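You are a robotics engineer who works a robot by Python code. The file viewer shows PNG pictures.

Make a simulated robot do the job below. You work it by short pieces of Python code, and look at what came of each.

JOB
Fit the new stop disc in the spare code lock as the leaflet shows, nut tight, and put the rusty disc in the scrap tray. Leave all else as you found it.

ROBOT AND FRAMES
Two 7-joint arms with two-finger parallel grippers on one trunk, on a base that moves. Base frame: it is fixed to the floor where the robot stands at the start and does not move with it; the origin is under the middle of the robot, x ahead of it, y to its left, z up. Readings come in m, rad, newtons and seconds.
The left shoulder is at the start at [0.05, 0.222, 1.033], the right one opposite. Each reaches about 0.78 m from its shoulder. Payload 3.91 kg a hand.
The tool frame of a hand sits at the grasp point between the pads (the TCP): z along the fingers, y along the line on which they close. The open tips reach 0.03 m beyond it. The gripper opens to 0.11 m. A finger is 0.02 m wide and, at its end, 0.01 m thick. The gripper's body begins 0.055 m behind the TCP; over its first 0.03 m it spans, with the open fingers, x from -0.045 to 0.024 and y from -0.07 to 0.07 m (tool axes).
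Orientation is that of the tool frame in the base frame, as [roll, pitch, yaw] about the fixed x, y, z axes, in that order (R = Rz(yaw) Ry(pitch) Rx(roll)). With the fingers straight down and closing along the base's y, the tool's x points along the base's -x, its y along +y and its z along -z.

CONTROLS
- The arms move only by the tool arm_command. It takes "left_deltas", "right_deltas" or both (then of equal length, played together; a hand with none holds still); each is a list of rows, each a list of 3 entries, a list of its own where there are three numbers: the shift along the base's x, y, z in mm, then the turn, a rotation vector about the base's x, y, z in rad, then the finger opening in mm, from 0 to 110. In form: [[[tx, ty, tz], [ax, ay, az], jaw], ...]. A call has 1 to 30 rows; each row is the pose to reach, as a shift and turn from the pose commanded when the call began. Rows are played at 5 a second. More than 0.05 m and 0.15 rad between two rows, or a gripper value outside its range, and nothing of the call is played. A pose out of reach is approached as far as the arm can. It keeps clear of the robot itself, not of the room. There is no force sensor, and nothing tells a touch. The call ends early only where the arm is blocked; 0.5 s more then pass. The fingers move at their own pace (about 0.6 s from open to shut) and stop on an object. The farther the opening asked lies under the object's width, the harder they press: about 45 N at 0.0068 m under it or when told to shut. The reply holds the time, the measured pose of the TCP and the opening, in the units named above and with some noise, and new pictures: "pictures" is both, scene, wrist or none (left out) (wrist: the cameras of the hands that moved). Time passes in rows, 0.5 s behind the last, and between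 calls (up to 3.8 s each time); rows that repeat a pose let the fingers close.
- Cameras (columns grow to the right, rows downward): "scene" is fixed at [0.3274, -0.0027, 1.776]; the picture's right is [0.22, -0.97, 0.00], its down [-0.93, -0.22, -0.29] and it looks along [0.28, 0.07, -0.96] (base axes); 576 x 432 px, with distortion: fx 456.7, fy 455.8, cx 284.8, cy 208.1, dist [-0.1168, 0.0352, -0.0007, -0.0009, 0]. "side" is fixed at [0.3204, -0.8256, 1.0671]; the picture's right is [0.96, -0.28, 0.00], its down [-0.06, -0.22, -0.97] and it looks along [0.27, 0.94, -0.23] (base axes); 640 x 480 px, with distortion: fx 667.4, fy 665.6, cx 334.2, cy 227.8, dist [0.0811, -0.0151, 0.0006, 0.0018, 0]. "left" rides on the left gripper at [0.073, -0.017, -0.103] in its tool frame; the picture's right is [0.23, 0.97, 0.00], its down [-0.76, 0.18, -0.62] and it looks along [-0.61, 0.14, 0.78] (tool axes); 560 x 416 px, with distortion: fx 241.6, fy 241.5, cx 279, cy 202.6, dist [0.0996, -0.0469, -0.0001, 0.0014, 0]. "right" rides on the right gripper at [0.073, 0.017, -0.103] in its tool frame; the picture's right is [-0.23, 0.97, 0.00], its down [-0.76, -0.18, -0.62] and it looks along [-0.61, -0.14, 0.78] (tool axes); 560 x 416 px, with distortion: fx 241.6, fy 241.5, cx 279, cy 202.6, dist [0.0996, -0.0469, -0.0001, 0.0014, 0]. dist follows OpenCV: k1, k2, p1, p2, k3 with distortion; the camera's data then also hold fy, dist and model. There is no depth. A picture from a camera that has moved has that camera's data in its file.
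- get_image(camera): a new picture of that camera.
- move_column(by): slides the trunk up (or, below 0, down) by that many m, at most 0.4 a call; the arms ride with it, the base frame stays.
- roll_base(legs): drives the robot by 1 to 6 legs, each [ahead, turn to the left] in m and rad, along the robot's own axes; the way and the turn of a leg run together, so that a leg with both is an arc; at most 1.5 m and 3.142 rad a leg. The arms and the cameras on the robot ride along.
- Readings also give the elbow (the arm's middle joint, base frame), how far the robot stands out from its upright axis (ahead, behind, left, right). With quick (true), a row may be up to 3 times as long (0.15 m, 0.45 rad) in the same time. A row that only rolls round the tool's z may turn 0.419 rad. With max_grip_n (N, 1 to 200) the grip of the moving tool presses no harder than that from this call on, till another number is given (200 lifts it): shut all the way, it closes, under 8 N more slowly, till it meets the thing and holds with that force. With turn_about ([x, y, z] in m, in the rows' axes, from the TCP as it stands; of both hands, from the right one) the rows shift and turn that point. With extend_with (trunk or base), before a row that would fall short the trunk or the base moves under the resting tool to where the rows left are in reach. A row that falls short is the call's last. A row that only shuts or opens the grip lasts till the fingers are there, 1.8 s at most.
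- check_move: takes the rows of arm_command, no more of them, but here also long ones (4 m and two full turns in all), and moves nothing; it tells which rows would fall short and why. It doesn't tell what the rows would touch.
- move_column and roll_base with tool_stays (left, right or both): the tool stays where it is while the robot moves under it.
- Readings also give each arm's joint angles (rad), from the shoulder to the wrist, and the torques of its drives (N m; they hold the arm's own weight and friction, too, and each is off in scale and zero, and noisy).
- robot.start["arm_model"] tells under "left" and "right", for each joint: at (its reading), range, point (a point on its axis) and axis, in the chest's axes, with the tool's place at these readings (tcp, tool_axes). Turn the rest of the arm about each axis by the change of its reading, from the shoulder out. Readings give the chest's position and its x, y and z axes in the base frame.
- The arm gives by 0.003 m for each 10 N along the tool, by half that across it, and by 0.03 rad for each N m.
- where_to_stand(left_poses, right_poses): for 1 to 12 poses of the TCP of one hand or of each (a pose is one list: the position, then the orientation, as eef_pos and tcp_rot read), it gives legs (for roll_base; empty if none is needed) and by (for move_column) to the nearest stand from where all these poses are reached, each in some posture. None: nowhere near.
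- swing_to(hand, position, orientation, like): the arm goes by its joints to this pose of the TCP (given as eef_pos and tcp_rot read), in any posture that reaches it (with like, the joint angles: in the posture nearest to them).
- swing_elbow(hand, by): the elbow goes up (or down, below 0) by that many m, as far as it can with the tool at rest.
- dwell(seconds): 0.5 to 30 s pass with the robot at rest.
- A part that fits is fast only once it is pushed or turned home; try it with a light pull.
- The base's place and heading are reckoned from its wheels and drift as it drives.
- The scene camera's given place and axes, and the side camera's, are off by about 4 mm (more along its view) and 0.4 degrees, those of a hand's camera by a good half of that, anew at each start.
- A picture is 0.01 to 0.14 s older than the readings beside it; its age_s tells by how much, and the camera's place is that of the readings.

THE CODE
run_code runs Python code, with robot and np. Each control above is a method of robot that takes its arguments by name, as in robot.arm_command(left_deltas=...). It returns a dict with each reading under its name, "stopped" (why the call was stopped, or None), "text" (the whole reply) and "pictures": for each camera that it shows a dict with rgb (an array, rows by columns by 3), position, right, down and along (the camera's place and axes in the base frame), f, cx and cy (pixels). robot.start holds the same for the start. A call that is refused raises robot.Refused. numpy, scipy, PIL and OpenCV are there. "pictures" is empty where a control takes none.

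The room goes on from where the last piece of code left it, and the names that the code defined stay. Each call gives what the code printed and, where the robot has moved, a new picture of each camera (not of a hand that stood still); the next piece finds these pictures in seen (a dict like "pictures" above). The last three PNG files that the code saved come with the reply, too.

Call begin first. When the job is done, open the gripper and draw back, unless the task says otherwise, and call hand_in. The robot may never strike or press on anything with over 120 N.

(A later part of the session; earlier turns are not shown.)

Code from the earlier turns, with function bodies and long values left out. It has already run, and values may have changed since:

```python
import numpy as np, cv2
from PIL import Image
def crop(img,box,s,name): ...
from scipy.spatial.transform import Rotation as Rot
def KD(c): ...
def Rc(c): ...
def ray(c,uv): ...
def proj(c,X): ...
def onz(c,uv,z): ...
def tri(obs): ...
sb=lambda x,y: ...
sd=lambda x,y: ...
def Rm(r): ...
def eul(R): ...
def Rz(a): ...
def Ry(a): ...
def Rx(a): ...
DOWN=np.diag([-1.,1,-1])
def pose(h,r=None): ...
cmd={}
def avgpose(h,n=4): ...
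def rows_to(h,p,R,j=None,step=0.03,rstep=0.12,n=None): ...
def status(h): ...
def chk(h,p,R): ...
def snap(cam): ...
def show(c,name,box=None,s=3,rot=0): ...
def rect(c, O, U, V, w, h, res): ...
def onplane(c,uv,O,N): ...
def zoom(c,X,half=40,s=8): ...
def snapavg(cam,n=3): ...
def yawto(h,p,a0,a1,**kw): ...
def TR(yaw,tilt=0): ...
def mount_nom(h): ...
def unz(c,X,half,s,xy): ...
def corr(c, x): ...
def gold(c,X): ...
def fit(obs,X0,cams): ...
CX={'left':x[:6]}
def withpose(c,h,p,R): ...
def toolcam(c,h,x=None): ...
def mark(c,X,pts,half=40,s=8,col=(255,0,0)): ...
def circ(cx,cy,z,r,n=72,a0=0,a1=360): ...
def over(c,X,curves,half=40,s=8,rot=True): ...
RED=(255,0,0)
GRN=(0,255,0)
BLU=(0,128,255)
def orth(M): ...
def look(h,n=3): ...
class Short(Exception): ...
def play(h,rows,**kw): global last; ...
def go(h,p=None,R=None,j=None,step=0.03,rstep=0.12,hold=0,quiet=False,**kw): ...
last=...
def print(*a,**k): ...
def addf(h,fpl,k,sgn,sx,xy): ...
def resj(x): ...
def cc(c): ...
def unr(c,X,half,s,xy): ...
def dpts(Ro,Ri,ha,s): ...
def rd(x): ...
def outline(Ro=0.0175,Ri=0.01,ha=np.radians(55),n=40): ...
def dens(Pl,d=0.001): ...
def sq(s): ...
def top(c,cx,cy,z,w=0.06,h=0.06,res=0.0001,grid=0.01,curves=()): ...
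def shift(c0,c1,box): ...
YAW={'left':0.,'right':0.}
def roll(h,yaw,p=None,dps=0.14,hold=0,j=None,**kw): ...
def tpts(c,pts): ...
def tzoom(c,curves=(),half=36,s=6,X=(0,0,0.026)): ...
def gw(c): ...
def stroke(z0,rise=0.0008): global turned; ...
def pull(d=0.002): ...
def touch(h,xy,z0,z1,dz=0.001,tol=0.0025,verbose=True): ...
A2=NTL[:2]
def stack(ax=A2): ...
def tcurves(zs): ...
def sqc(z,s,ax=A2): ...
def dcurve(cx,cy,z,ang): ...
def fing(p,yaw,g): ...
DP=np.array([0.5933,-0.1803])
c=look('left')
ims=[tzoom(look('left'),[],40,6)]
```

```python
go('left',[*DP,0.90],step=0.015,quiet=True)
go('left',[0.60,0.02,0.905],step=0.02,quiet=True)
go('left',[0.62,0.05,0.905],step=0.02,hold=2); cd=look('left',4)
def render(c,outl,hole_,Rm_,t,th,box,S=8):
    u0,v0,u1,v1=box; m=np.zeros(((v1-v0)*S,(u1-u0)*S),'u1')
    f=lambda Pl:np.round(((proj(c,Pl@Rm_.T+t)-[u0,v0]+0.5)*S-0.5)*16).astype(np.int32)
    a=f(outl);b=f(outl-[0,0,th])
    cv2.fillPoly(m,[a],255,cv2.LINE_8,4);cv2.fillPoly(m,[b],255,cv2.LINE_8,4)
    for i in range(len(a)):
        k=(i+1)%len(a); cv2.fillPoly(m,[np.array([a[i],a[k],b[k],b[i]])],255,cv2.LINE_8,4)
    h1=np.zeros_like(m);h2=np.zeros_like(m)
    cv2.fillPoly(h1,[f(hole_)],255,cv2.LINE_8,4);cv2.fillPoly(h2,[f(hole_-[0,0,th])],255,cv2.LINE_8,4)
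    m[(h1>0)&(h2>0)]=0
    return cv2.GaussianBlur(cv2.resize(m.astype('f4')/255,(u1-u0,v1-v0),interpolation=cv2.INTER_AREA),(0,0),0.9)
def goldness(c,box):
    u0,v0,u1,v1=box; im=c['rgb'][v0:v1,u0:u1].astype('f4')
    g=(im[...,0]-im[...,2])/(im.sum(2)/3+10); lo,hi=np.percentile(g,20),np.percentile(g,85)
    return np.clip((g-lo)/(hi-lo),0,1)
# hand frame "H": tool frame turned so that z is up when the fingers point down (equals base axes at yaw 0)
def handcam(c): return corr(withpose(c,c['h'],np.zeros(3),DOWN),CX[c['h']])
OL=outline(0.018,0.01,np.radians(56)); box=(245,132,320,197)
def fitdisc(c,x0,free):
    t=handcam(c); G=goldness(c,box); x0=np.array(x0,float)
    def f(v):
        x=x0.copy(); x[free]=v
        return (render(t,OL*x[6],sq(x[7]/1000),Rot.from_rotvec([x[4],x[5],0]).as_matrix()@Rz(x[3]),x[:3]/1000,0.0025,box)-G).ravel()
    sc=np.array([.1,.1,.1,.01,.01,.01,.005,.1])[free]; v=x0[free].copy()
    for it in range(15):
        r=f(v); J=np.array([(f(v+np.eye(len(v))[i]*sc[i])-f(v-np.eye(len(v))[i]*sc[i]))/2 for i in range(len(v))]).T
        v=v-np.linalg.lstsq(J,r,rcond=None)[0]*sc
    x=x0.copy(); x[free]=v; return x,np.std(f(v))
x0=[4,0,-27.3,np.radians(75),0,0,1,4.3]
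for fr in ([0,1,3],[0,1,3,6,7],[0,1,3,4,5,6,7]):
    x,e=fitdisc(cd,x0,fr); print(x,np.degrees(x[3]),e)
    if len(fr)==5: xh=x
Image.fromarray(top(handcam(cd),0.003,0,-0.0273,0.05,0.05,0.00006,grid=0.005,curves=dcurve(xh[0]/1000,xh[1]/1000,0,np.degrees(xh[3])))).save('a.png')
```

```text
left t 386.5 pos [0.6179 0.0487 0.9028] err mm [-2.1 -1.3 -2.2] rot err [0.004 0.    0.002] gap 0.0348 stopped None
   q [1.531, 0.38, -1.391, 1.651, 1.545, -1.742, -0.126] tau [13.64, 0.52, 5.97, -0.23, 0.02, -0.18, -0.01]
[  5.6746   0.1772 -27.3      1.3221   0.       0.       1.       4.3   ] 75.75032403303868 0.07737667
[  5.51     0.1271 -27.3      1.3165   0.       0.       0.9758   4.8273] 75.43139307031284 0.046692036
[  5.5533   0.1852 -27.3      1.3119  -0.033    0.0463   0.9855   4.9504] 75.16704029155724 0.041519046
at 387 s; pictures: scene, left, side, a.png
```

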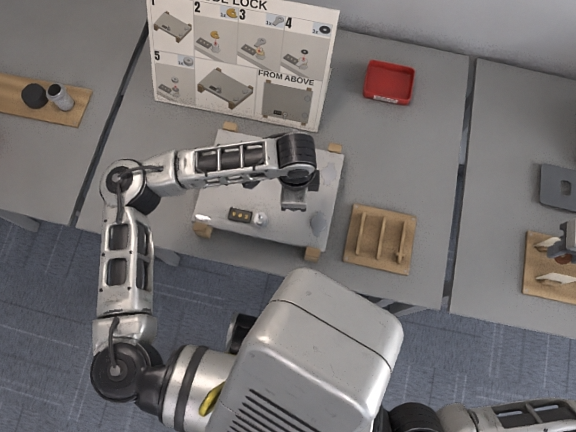

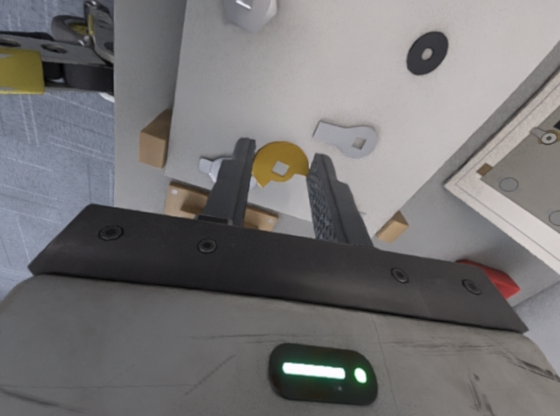

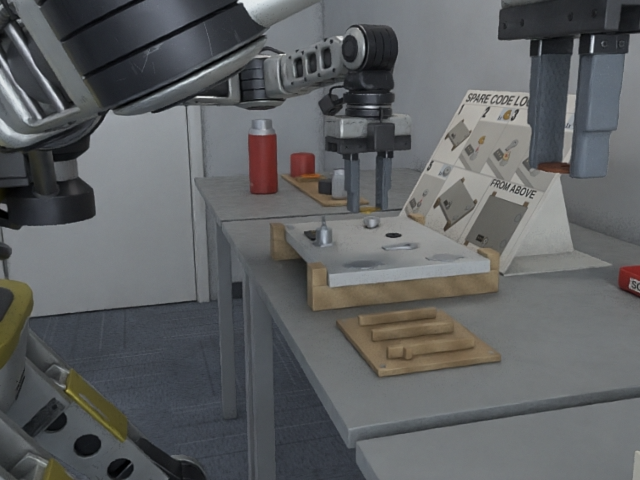

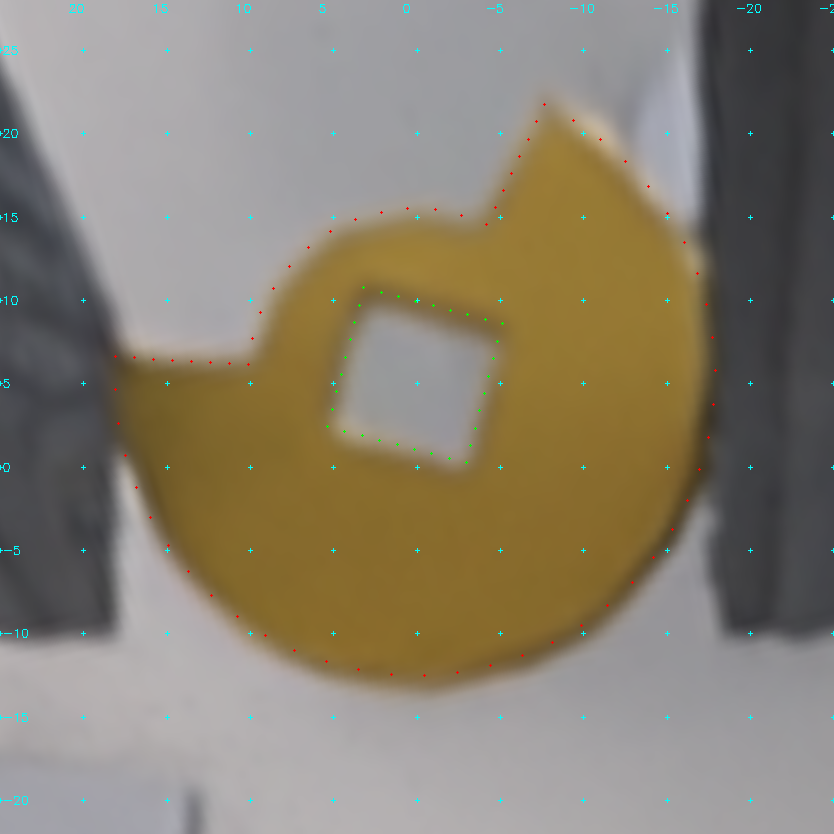

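```python
AL=np.array([0.5720,0.1114])
off=(Rz(np.radians(-75))@np.array([0.0052,0.00013,0]))[:2]; TD=AL-off; print(TD)
roll('left',-75,[*TD,0.905])
ims=[]
def hview(c,z,cx=0.0052,curves=(),w=0.03): return top(handcam(c),cx,0,z,w,w,w/600,grid=0,curves=curves)
def hc(cx,cy,r,col=RED): return (circ(cx,cy,0,r,20),col)
go('left',[*TD,0.889],step=0.003,hold=2); c=look('left',4)
zs=0.8571-(c['cmd'][0][2]-0.0008)
Image.fromarray(np.hstack([hview(c,zs),hview(c,zs,curves=[hc(0.0052,0.00013,0.003)])])).save('a.png')
show(snapavg('side',4),'b.png',(290,195,360,255),10)
```

```text
[0.5705 0.1164]
left t 389.3 pos [0.5696 0.1172 0.8889] err mm [-0.9  0.8 -0.1] rot err [-0.001 -0.002  0.002] gap 0.0348 stopped None
   q [1.464, 0.653, -1.365, 1.976, 1.548, -1.733, 0.01] tau [11.2, 1.12, 6.08, 0.08, 0.03, -0.19, 0.03]
at 389 s; pictures: scene, left, side, a.png, b.png
```

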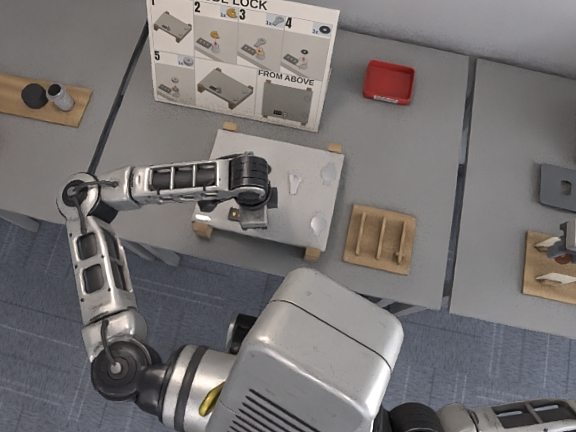

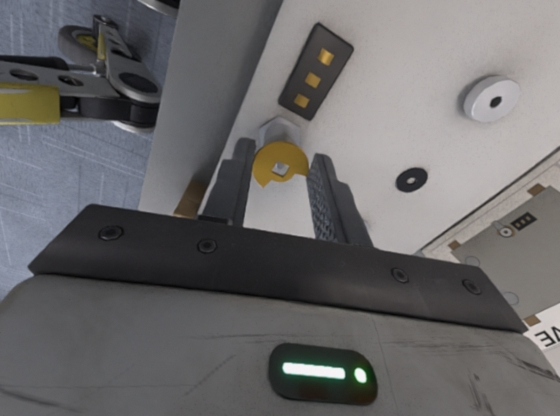

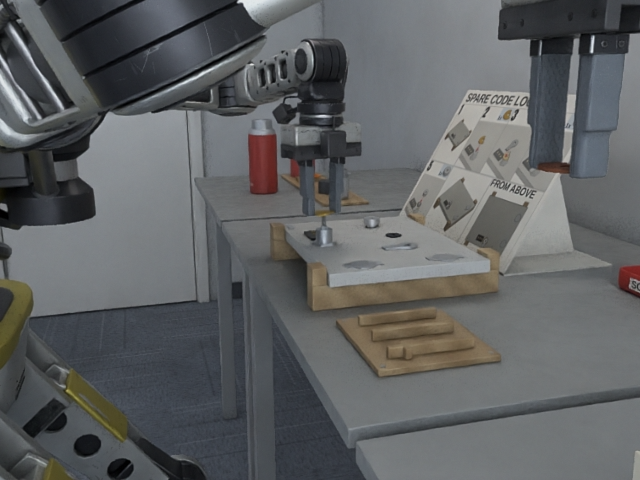

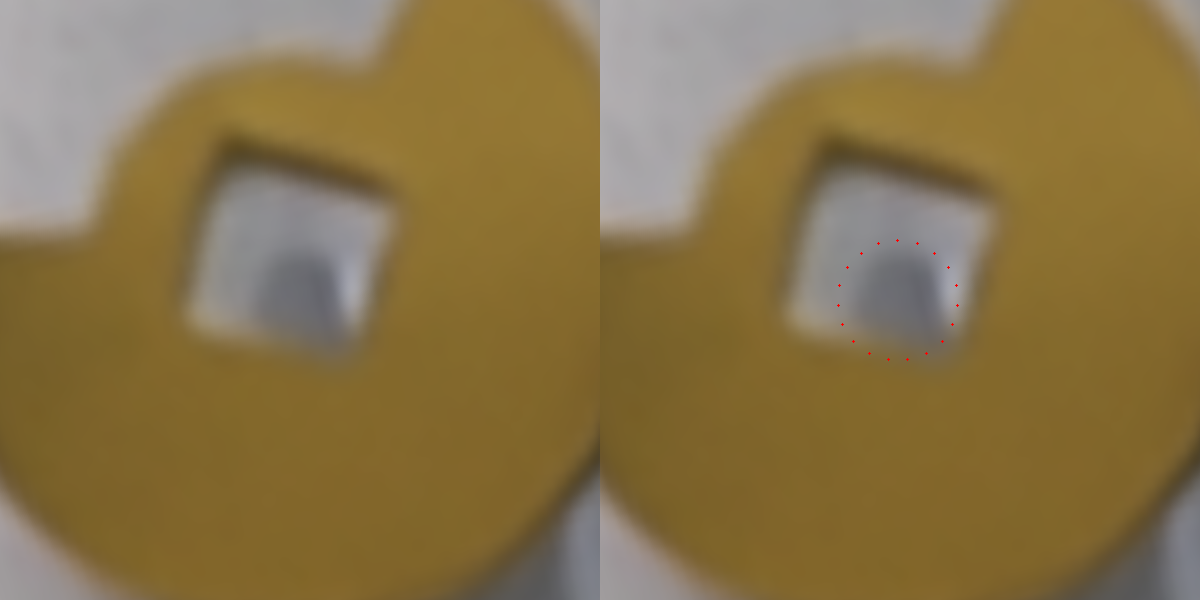

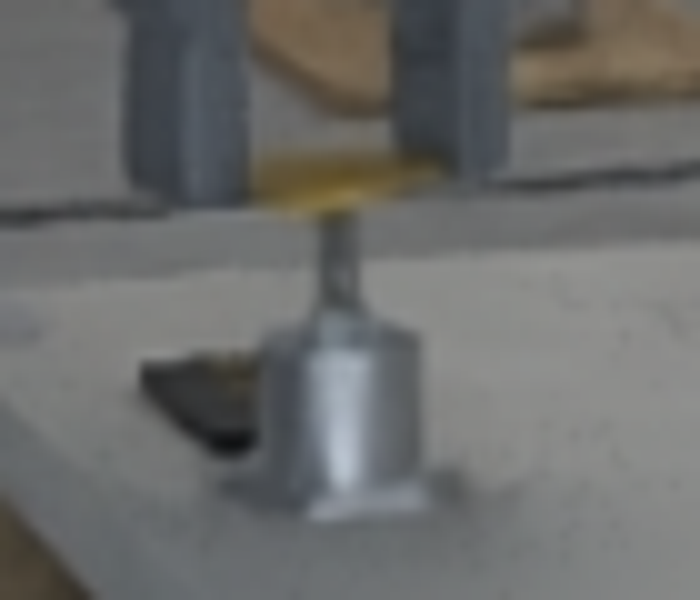

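```python
def descend(h,xy,zs,base=None,lim=1.6):
    taus=[]
    for z in zs:
        go(h,[*xy,z],hold=0,quiet=True); t=last[h+'_joint torques']; p=np.array(last[h+'_eef_pos'])
        print('%.4f'%z,np.round((p-cmd[h][0])*1000,1),t)
        b=base if base else np.median([x[0]+x[2] for x in taus[:4]]) if len(taus)>=2 else None
        taus.append(t)
        if b is not None and b-(t[0]+t[2])>lim*1.5: print('contact'); return False
    return True
ok=descend('left',TD,np.arange(0.8875,0.8745,-0.0015))
c=look('left',4); zs=0.8571-(c['cmd'][0][2]-0.0008)
Image.fromarray(np.hstack([hview(c,-0.0266,curves=[hc(0.0052,0.00013,0.003)]),hview(c,zs,curves=[hc(0.0052,0.00013,0.003)])])).save('a.png')
show(snapavg('side',4),'b.png',(290,195,360,255),10)
```

```text
0.8875 [-1.1  1.4 -1. ] [10.64, 1.13, 5.82, 0.04, -0.01, -0.08, -0.02]
0.8860 [-0.   2.  -0.5] [10.75, 1.22, 5.85, 0.26, -0.03, -0.08, 0.05]
0.8845 [ 0.3  0.5 -1.4] [10.88, 0.87, 5.71, -0.17, -0.07, -0.13, 0.03]
0.8830 [-1.4 -0.2 -0.9] [11.34, 1.31, 5.87, 0.31, 0.12, -0.21, 0.01]
0.8815 [-0.4 -1.4 -0.7] [10.6, 1.26, 5.72, 0.52, -0.09, -0.11, 0.06]
0.8800 [-0.3 -0.4 -0.8] [10.53, 0.94, 5.64, 0.03, -0.01, -0.15, 0.03]
0.8785 [-0.8  0.1 -1.5] [10.5, 0.77, 6.07, 0.1, -0.12, -0.08, 0.04]
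0.8770 [-0.3 -0.8  0.1] [10.33, 0.85, 5.54, -0.07, -0.07, -0.14, 0.03]
0.8755 [-0.6 -0.5 -0.9] [10.91, 0.82, 5.73, -0.13, -0.06, -0.17, 0.04]
at 394 s; pictures: scene, left, side, a.png, b.png
```

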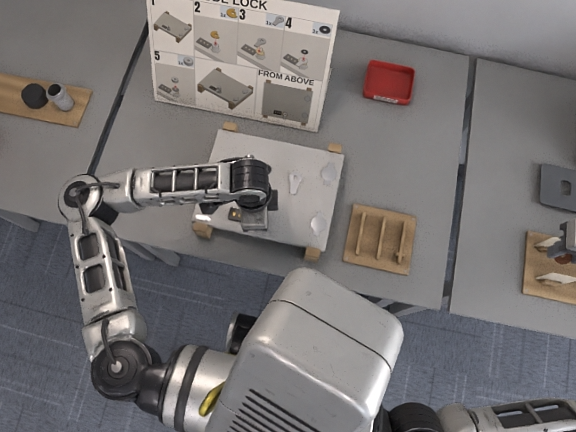

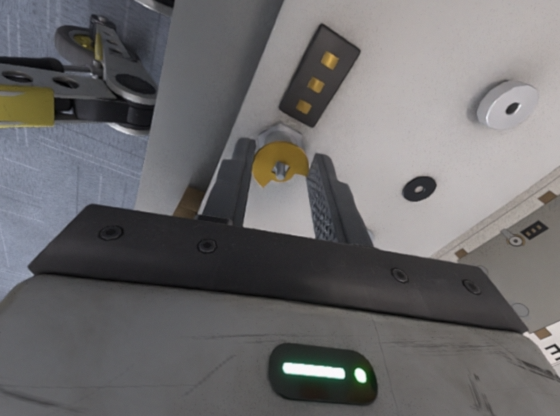

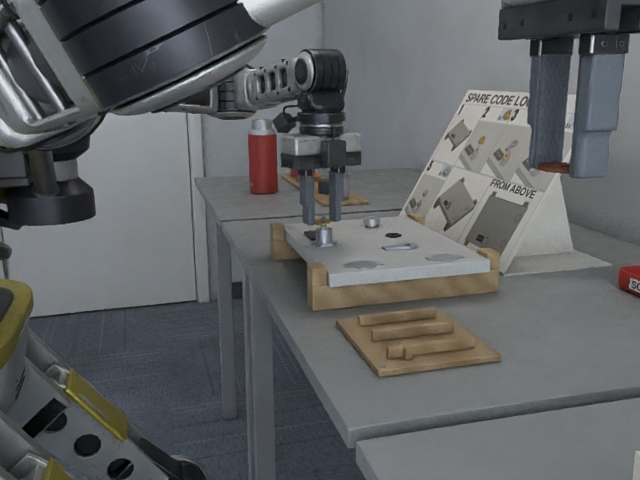

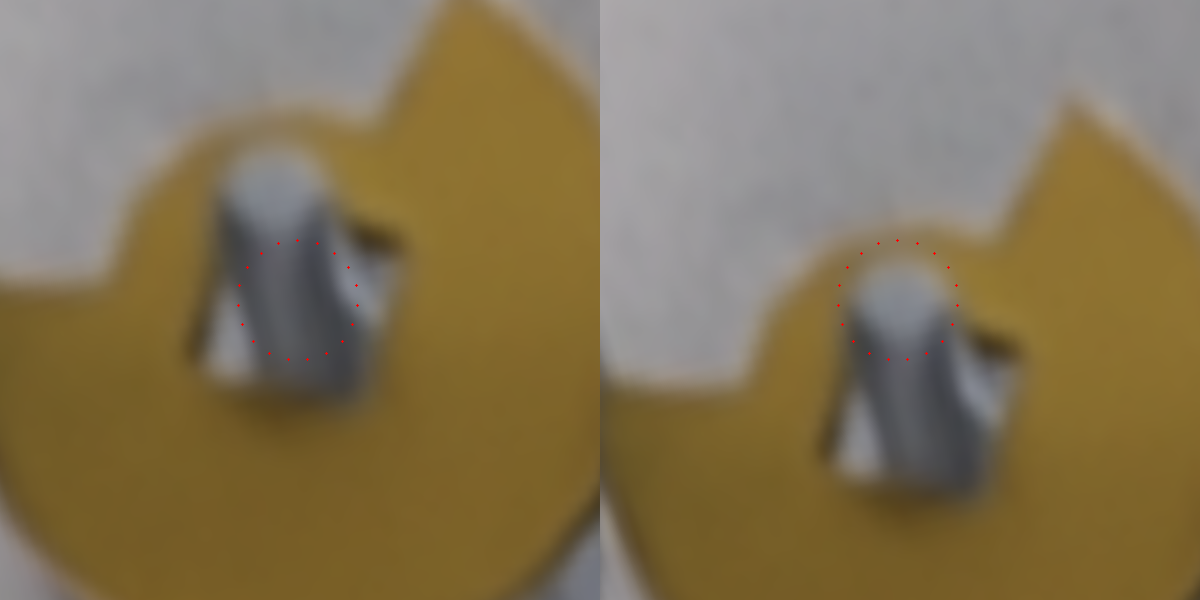

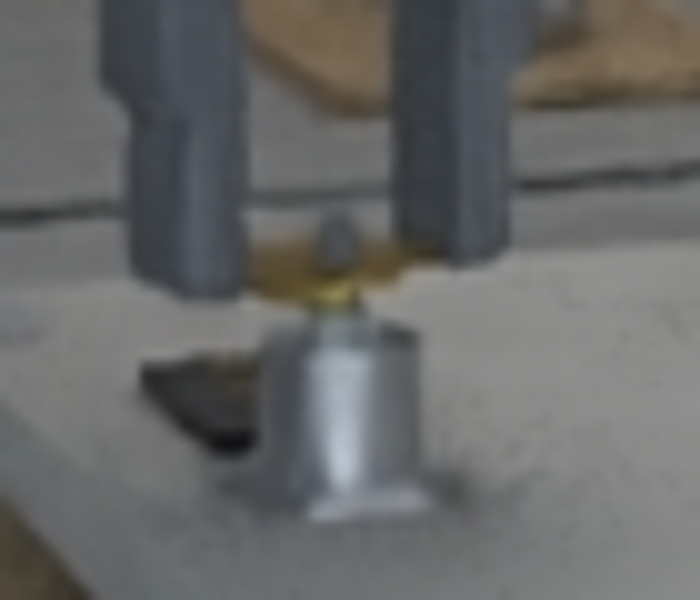

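```python
TD2=TD+[0,0.0003]
ok=descend('left',TD2,np.arange(0.8745,0.8625,-0.001),base=16.5,lim=1.7)
c=look('left',4); zs=0.8571-(last['left_eef_pos'][2])
Image.fromarray(np.hstack([hview(c,-0.0266,w=0.045),hview(c,zs,curves=[hc(0.0052,0.00013,0.003)])])).save('a.png')
show(snapavg('side',4),'b.png',(290,195,360,255),10)
```

```text
0.8745 [-0.7 -0.6 -0.9] [11.08, 0.99, 5.88, -0.03, -0.05, -0.14, 0.06]
0.8735 [ 0.7 -0.5 -1.3] [10.9, 1.21, 5.84, -0.05, -0.1, -0.09, 0.02]
0.8725 [-0.5 -0.6 -0.8] [10.7, 1.35, 5.74, 0.06, -0.06, -0.09, 0.01]
0.8715 [-0.6 -1.  -1.1] [10.52, 1.41, 5.67, 0.28, 0.01, -0.26, 0.0]
0.8705 [-0.6 -1.  -0.2] [10.05, 0.84, 5.1, -0.43, -0.11, -0.26, -0.01]
0.8695 [-0.4 -1.7 -1. ] [10.92, 1.86, 5.7, 0.15, -0.09, -0.46, 0.09]
0.8685 [-0.3 -0.3 -0.7] [10.89, 1.8, 5.17, -0.18, 0.06, -0.76, 0.07]
0.8675 [ 0.5 -0.4 -1.8] [10.66, 0.53, 5.38, -0.33, -0.04, -0.41, 0.06]
0.8665 [ 0.5 -0.3 -1. ] [9.85, 1.9, 5.09, 0.21, -0.1, -0.59, -0.03]
0.8655 [ 0.5 -0.4 -0.1] [8.98, 0.58, 3.93, -0.38, -0.15, -0.25, 0.09]
contact
at 399 s; pictures: scene, left, side, a.png, b.png
```

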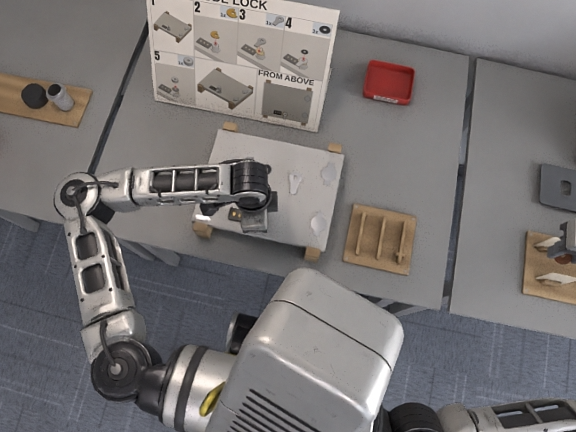

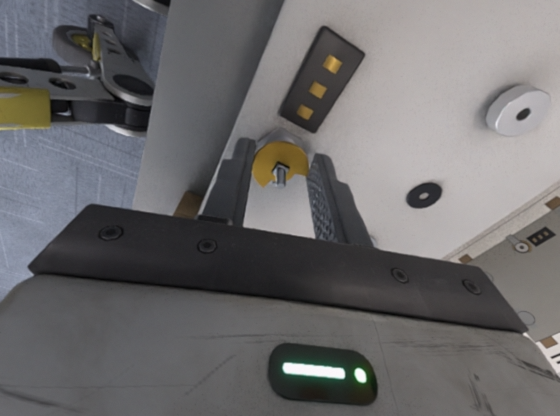

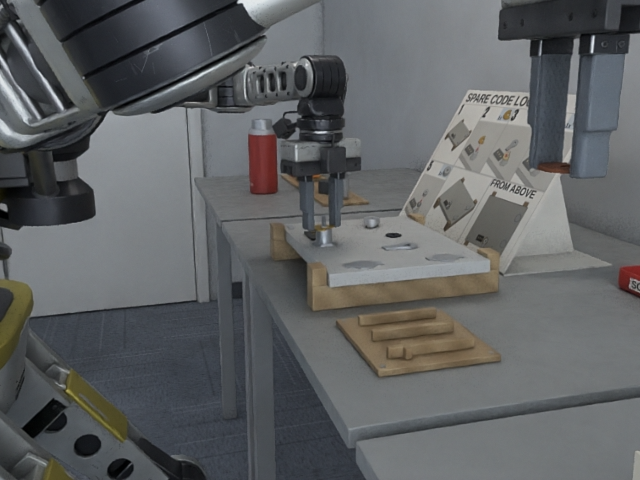

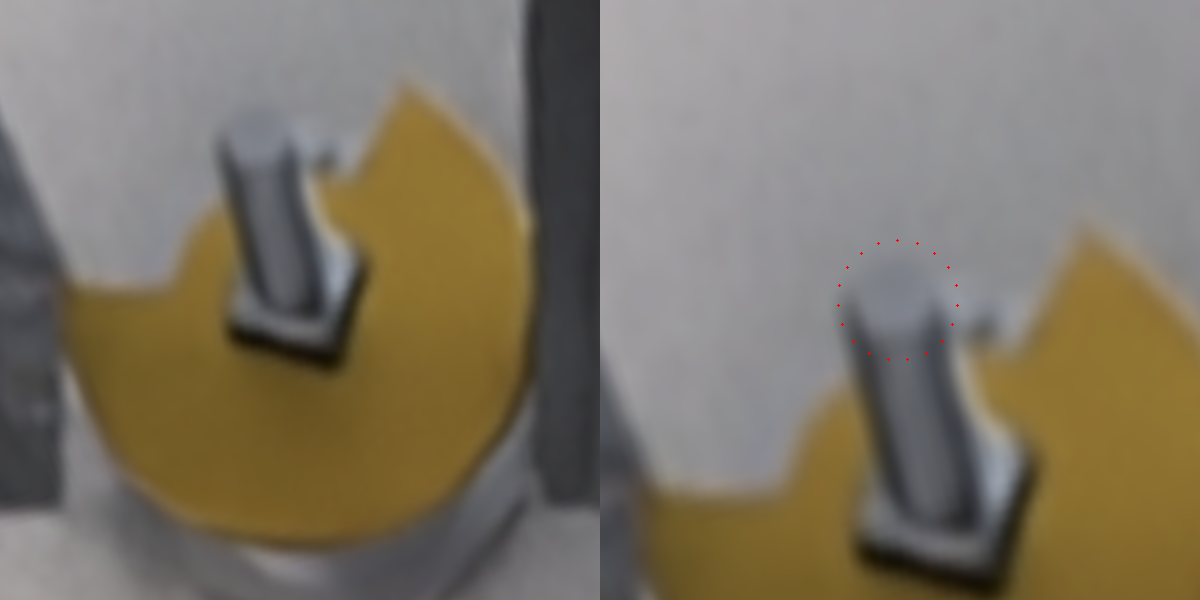

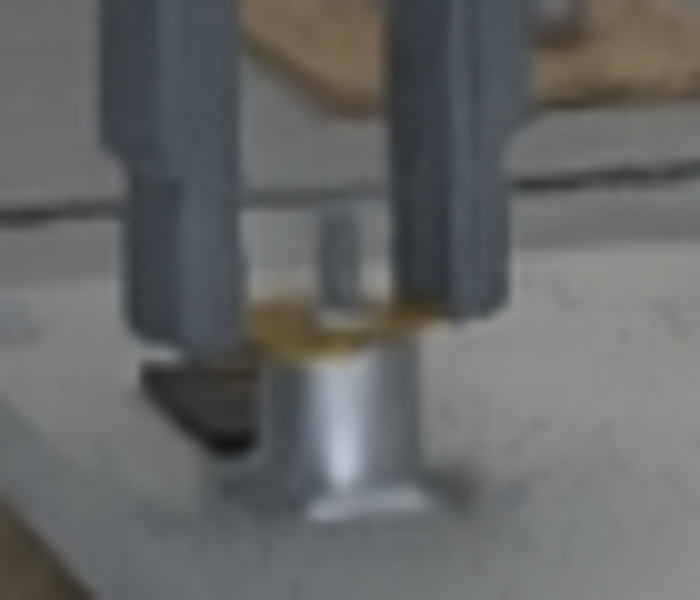

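```python
go('left',[TD[0],TD[1]-0.0002,0.8662],hold=1,quiet=True)
go('left',j=50,hold=4,quiet=True)
go('left',[*TD,0.90],step=0.01,quiet=True)
go('left',[AL[0],AL[1]+0.005,0.89],TR(-90,20),j=110,hold=2,quiet=True)
go('left',[AL[0],AL[1]+0.005,0.866],TR(-90,45),hold=2); v5=look('left')
go('left',[AL[0],AL[1]+0.005,0.90],step=0.012,quiet=True)
go('left',[AL[0]+0.05,AL[1],0.89],DOWN,hold=2); YAW['left']=0; v6=look('left')
Image.fromarray(np.hstack([over(cc(v5),[*A2,0.843],[(circ(*A2,0.8571,0.003,16),RED),(sqc(0.841,0.004),GRN),(circ(*A2,0.8361,0.018,48),BLU),(circ(*A2,0.8386,0.018,48),BLU)],39,8),top(cc(v6),A2[0],A2[1],0.839,0.05,0.0499,0.00008,grid=0.005)[:624]])).save('a.png')
```

```text
left t 404.4 pos [0.5721 0.117  0.8656] err mm [ 0.1  0.6 -0.4] rot err [-0.001 -0.    -0.002] gap 0.1096 stopped None
   q [1.086, 1.04, -1.176, 2.018, 1.862, -1.035, -0.777] tau [9.72, 2.94, 5.97, 1.19, 0.33, 0.23, 0.13]
left t 409.0 pos [0.6209 0.1115 0.8884] err mm [-1.1  0.1 -1.6] rot err [-0.003 -0.     0.003] gap 0.1096 stopped None
   q [1.496, 0.576, -1.396, 1.752, 1.532, -1.71, 1.175] tau [11.99, 1.16, 6.16, -0.16, 0.07, -0.18, 0.0]
at 409 s; pictures: scene, left, side, a.png
```

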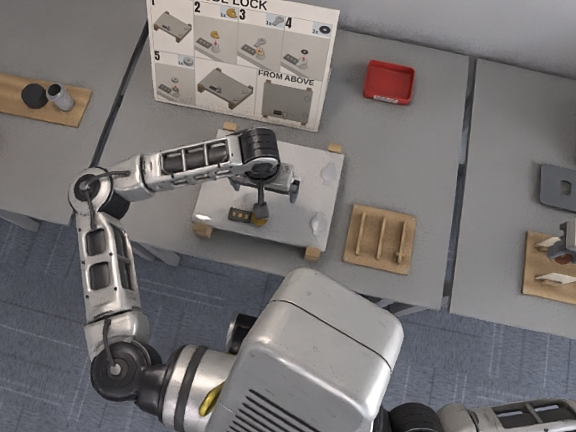

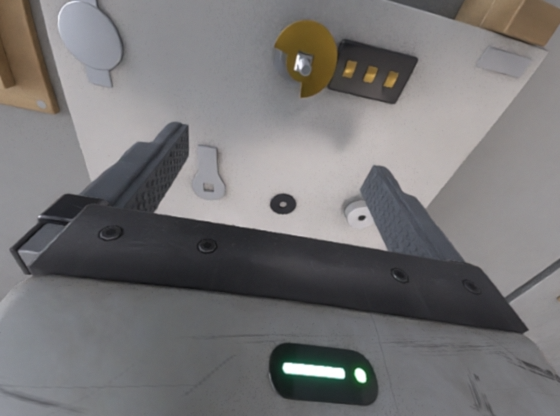

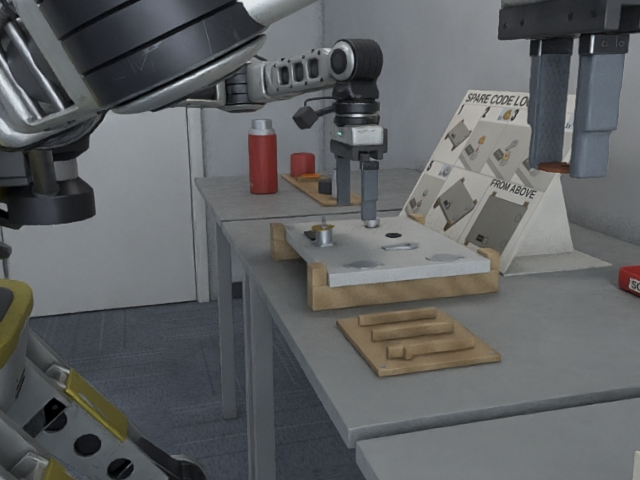

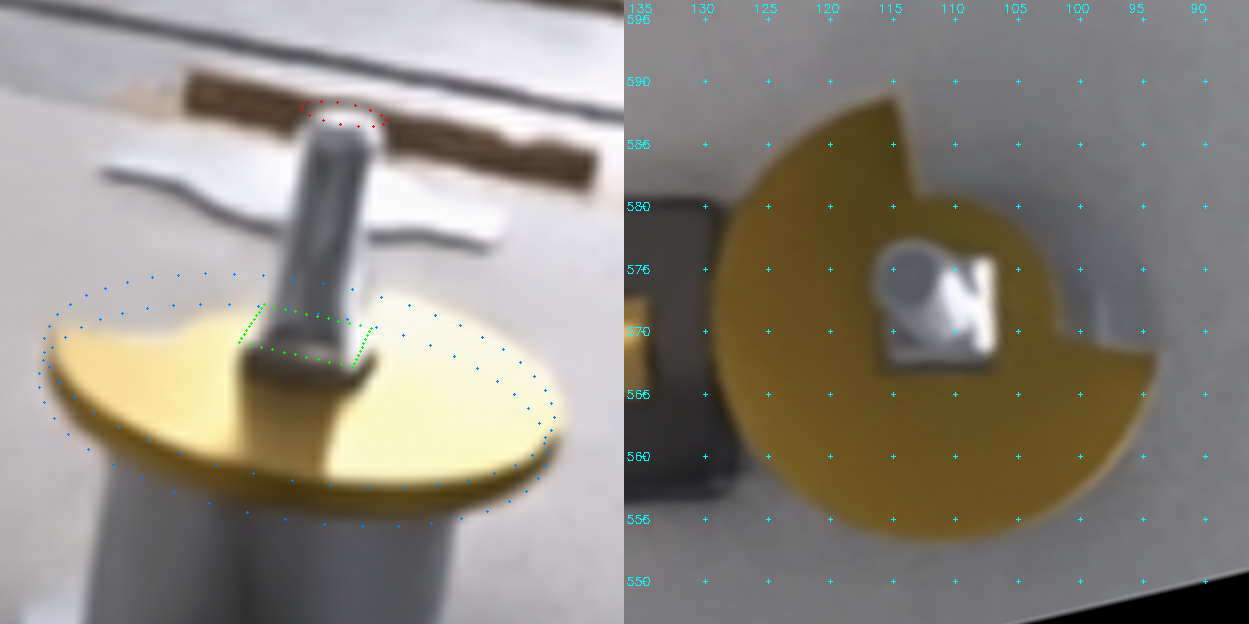

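```python
CP2=np.array([0.6858,0.0592])
roll('left',5,[*CP2,0.89],j=40)
go('left',[*CP2,0.849],step=0.008,hold=1)
log=touch('left',CP2,0.847,0.839,dz=0.001)
go('left',[*CP2,0.8432],hold=1,quiet=True)
c=look('left',4)
Image.fromarray(top(handcam(c),-0.008,0,-0.0266,0.05,0.06,0.00008,grid=0.005)).save('a.png')
```

```text
left t 412.1 pos [0.6851 0.0577 0.8474] err mm [-0.7 -1.5 -1.6] rot err [-0.002  0.001 -0.002] gap 0.0405 stopped None
   q [1.473, 0.318, -1.48, 1.346, 1.466, -1.607, 1.114] tau [14.05, 0.09, 5.97, 0.23, 0.06, -0.18, 0.03]
[(np.float64(0.847), 0.8469, 13.78), (np.float64(0.846), 0.8457, 13.83), (np.float64(0.845), 0.8439, 13.87), (np.float64(0.844), 0.8428, 13.89), (np.float64(0.843), 0.8414, 14.21), (np.float64(0.842), 0.8414, 12.64), (np.float64(0.841), 0.8414, 11.68), (np.float64(0.84), 0.8414, 11.12), (np.float64(0.839), 0.8414, 10.0)]
at 416 s; pictures: scene, left, side, a.png
```

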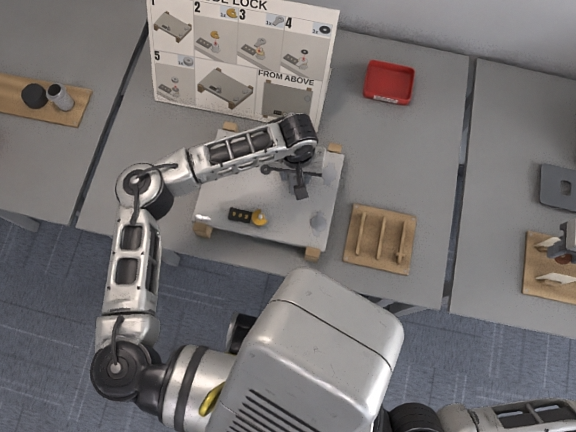

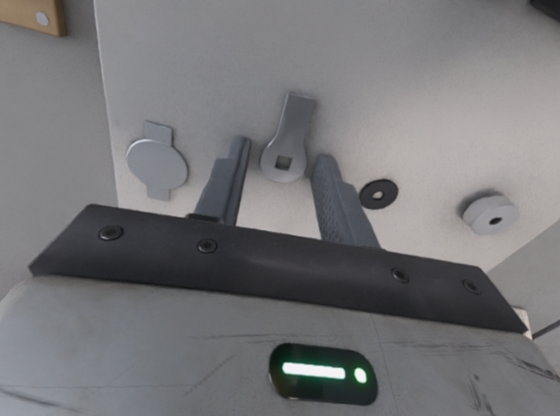

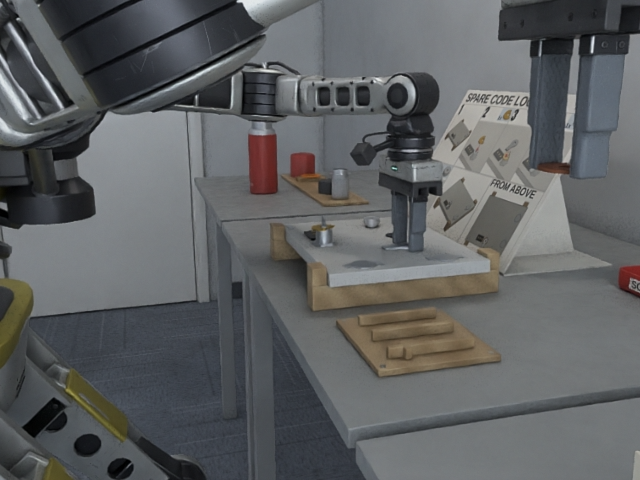

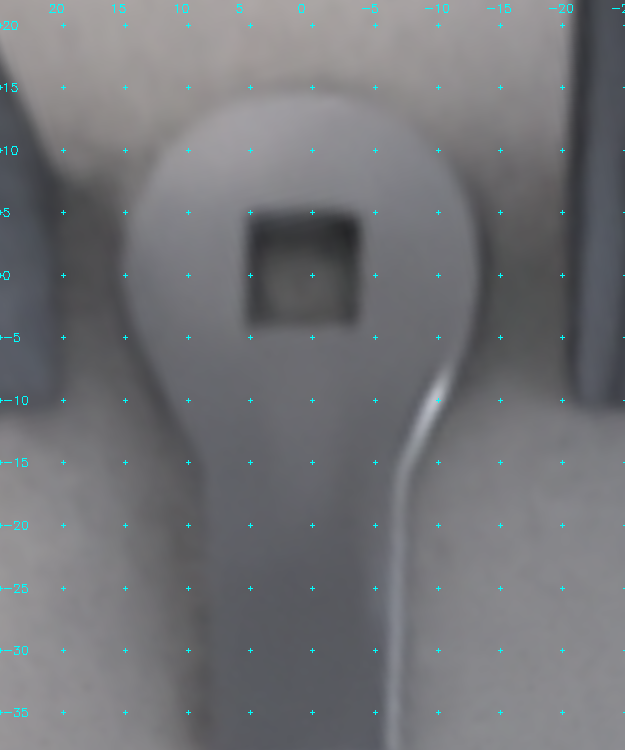

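```python
go('left',j=0,hold=6,max_grip_n=30)
c0=look('left',4)
go('left',[*CP2,0.848],step=0.002,quiet=True)
go('left',[*CP2,0.90],step=0.012,hold=1); c=look('left',4)
g=[(dens(sq(0.0043)),GRN)]
Image.fromarray(np.hstack([top(handcam(k),-0.012,0,-0.0266,0.045,0.065,0.00008,grid=0.005,curves=g) for k in (c0,c)])).save('a.png')
show(snapavg('side',4),'b.png',(370,185,440,245),10)
```

```text
left t 418.6 pos [0.6846 0.0591 0.8415] err mm [-1.2 -0.1 -1.7] rot err [-0.002 -0.    -0.003] gap 0.0277 stopped None
   q [1.461, 0.321, -1.482, 1.353, 1.456, -1.6, 1.115] tau [12.74, 0.61, 4.81, 0.15, 0.0, -0.23, 0.08]
left t 421.3 pos [0.685  0.058  0.8987] err mm [-0.8 -1.2 -1.3] rot err [-0.002 -0.    -0.003] gap 0.0277 stopped None
   q [1.545, 0.309, -1.419, 1.342, 1.511, -1.703, 1.117] tau [13.88, 0.96, 6.03, 0.04, 0.02, -0.11, 0.02]
at 421 s; pictures: scene, left, side, a.png, b.png
```

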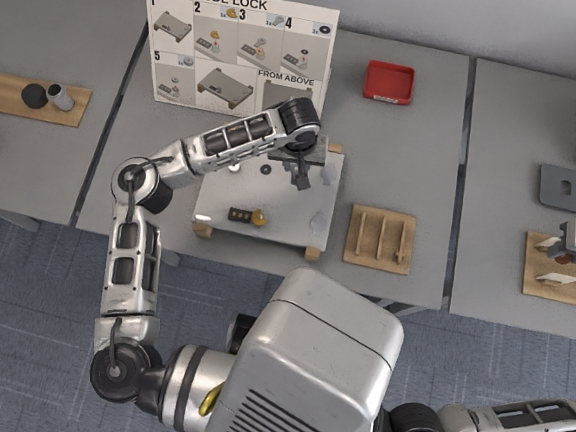

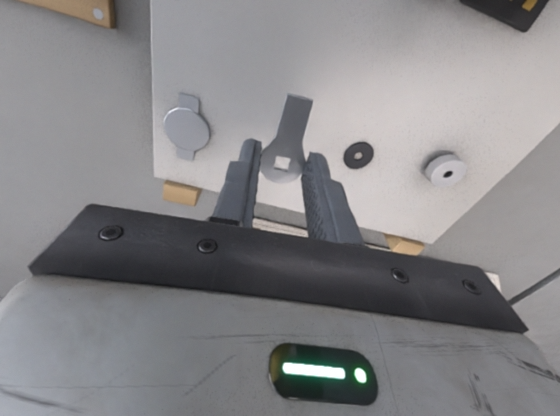

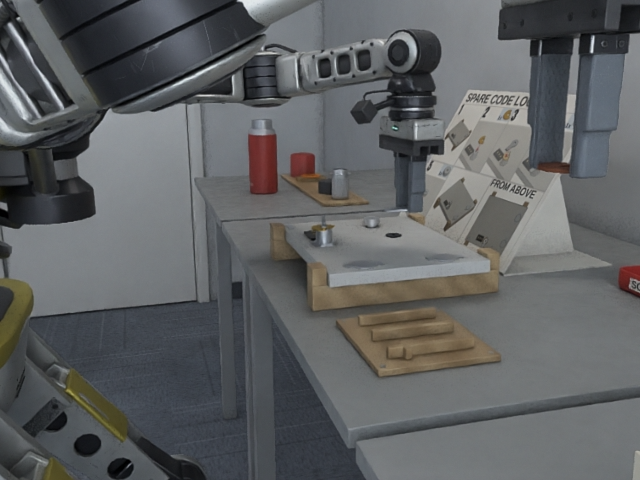

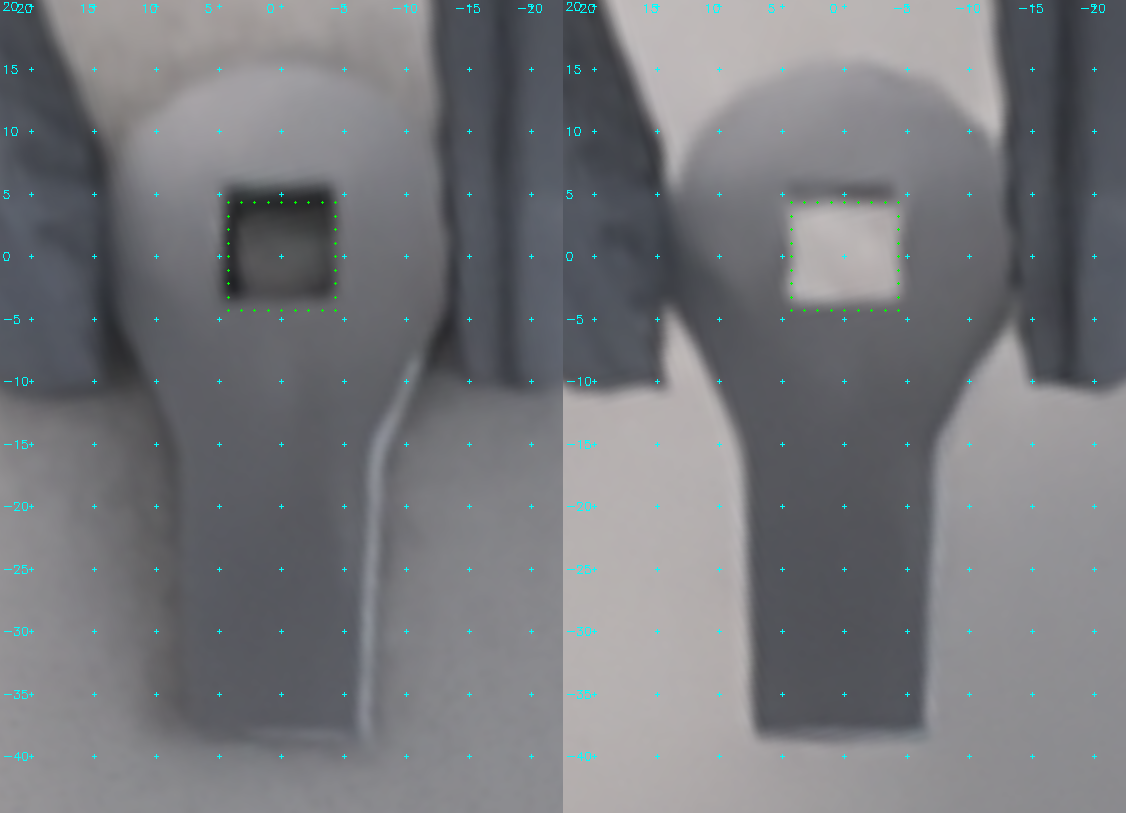

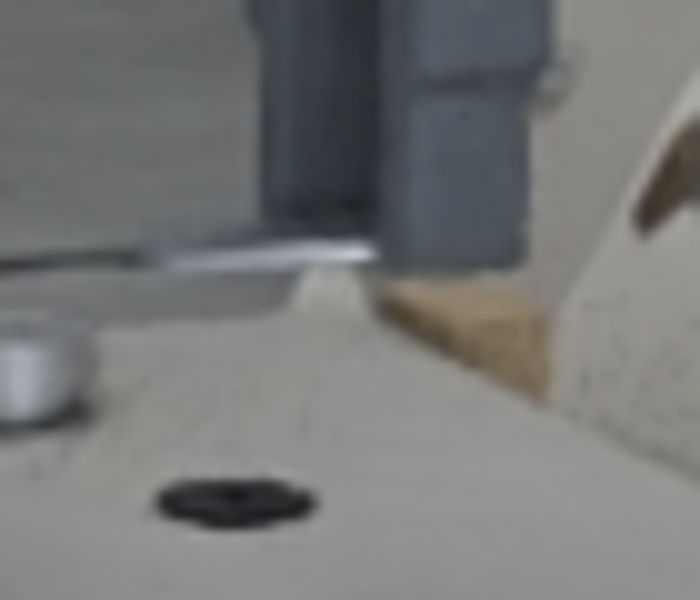

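```python
TC=np.array([0.5709,0.1113])
roll('left',0,[*TC,0.90])
go('left',[*TC,0.889],step=0.003,hold=2); c=look('left',4)
zs=0.8566-(c['cmd'][0][2]-0.0008)
ims=[hview(c,zs,0.0011,curves=[hc(0.0011,0,0.003)])]
ok=descend('left',TC,np.arange(0.8875,0.8745,-0.0015),base=16.6,lim=1.5)
c=look('left',4); zs=0.8566-(c['cmd'][0][2]-0.0008)
ims.append(hview(c,zs,0.0011,curves=[hc(0.0011,0,0.003)]))
Image.fromarray(np.hstack(ims)).save('a.png')
show(snapavg('side',4),'b.png',(290,195,360,255),10)
```

```text
left t 424.0 pos [0.5701 0.1109 0.8859] err mm [-0.8 -0.4 -3.1] rot err [-0.001  0.005 -0.001] gap 0.0277 stopped None
   q [1.489, 0.641, -1.415, 1.967, 1.557, -1.695, 1.326] tau [11.45, 0.95, 6.13, -0.47, 0.1, -0.23, 0.02]
0.8875 [-1.   1.4 -1.7] [10.65, 1.26, 5.83, 0.15, 0.0, -0.06, 0.02]
0.8860 [-1.7  0.3 -1.5] [10.75, 0.74, 5.84, 0.07, -0.07, -0.11, 0.01]
0.8845 [ 0.4 -1.2 -1.8] [11.08, 0.22, 6.16, 0.21, 0.05, -0.23, 0.08]
0.8830 [ 0.5  0.6 -1. ] [10.66, 0.66, 5.59, -0.19, -0.06, -0.09, 0.01]
0.8815 [-0.8 -0.1 -0.3] [10.91, 0.57, 5.91, -0.08, -0.05, -0.07, 0.04]
0.8800 [ 0.5 -0.3 -0.9] [11.11, 0.31, 5.98, -0.46, -0.05, -0.14, 0.11]
0.8785 [-0.5 -0.6 -2. ] [10.93, 0.6, 5.78, -0.27, -0.03, -0.07, 0.04]
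0.8770 [-0.1  0.6 -1.6] [10.86, 0.53, 5.74, 0.18, -0.03, -0.09, 0.04]
0.8755 [-0.5 -0.4 -1. ] [10.96, 0.82, 5.94, 0.09, -0.06, -0.09, 0.06]
at 429 s; pictures: scene, left, side, a.png, b.png
```

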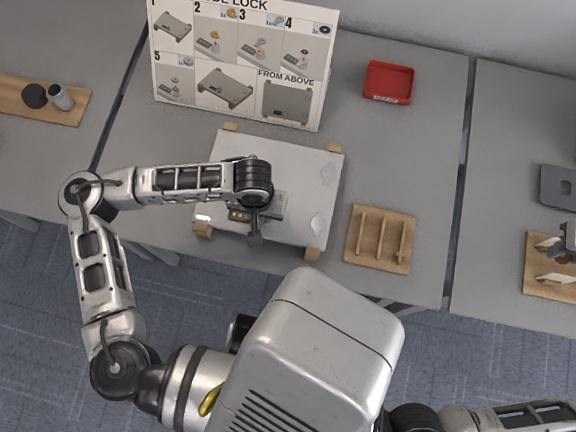

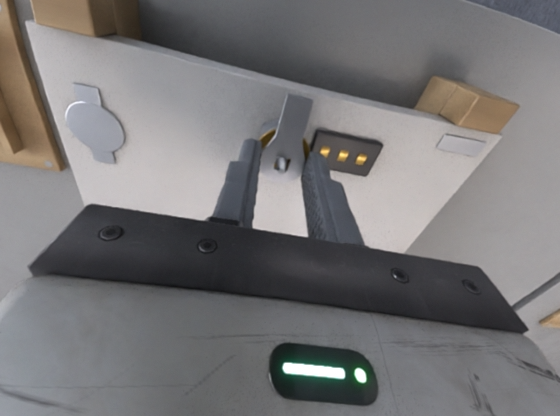

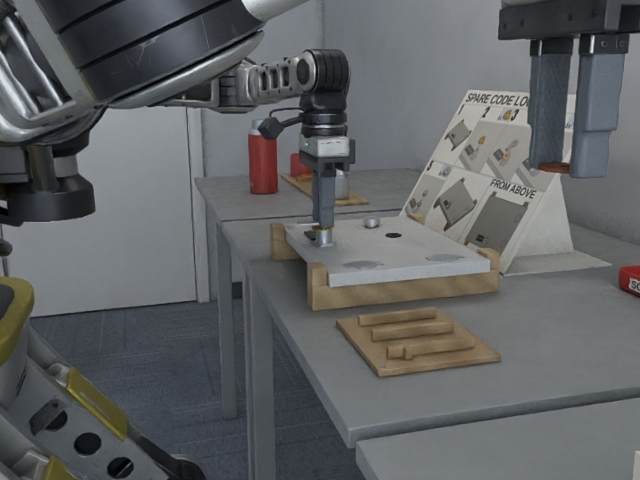

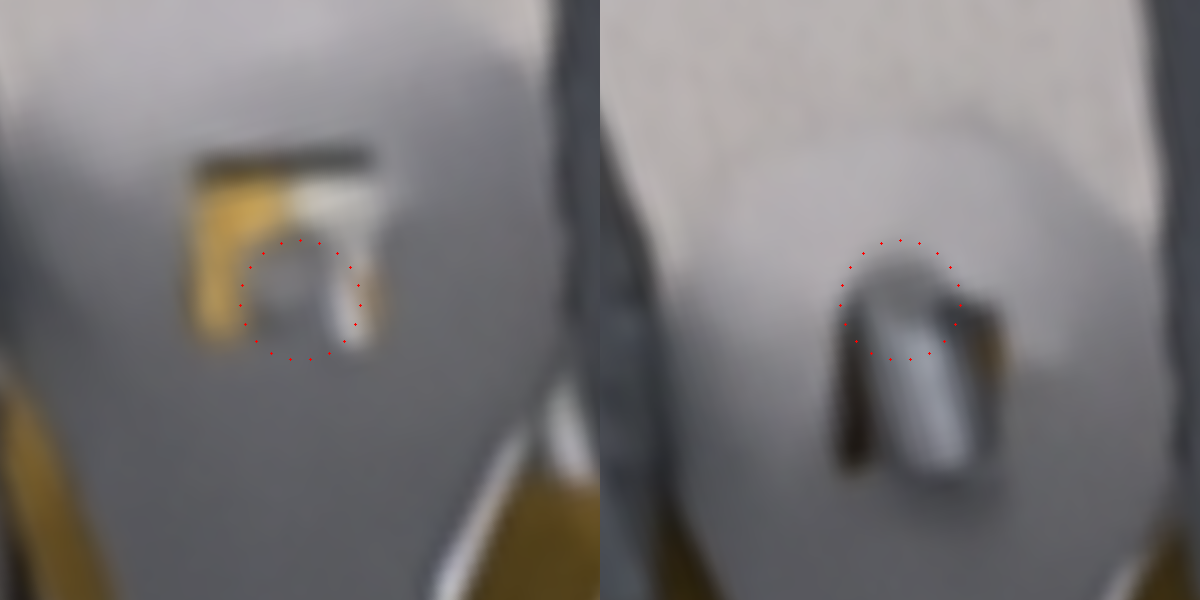

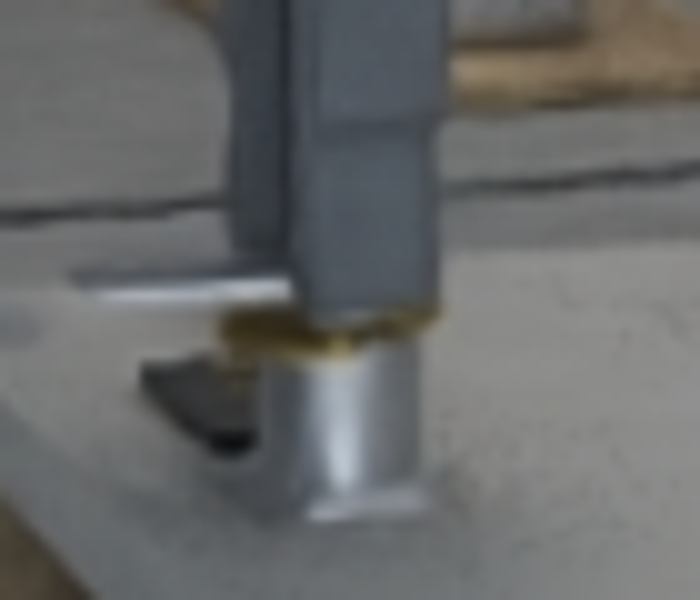

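```python
ok=descend('left',TC,np.arange(0.8745,0.8655,-0.001),base=16.7,lim=1.7)
c=look('left',4)
Image.fromarray(hview(c,-0.0266,0.0011,w=0.045)).save('a.png')
show(snapavg('side',4),'b.png',(290,195,360,255),10)
```

```text
0.8745 [-0.1  0.6 -1.4] [10.62, 1.07, 5.95, -0.01, -0.04, -0.08, 0.03]
0.8735 [-0.3  0.3 -2.1] [10.83, 1.07, 6.01, -0.22, -0.06, -0.12, 0.01]
0.8725 [-0.4  0.4 -1.5] [10.8, 0.91, 5.96, 0.18, -0.1, -0.08, 0.01]
0.8715 [-0.2  0.2 -1.9] [10.99, 1.0, 5.81, -0.08, -0.03, -0.07, 0.02]
0.8705 [-0.2  0.2 -0.9] [11.01, 1.02, 6.09, 0.19, 0.04, -0.15, 0.03]
0.8695 [-0.2  0.7 -1.3] [10.55, 0.66, 5.37, -0.33, -0.13, -0.11, 0.06]
0.8685 [-0.2  0.6 -0.3] [9.02, 0.6, 4.54, -0.32, -0.14, 0.03, 0.03]
contact
at 432 s; pictures: scene, left, side, a.png, b.png
```

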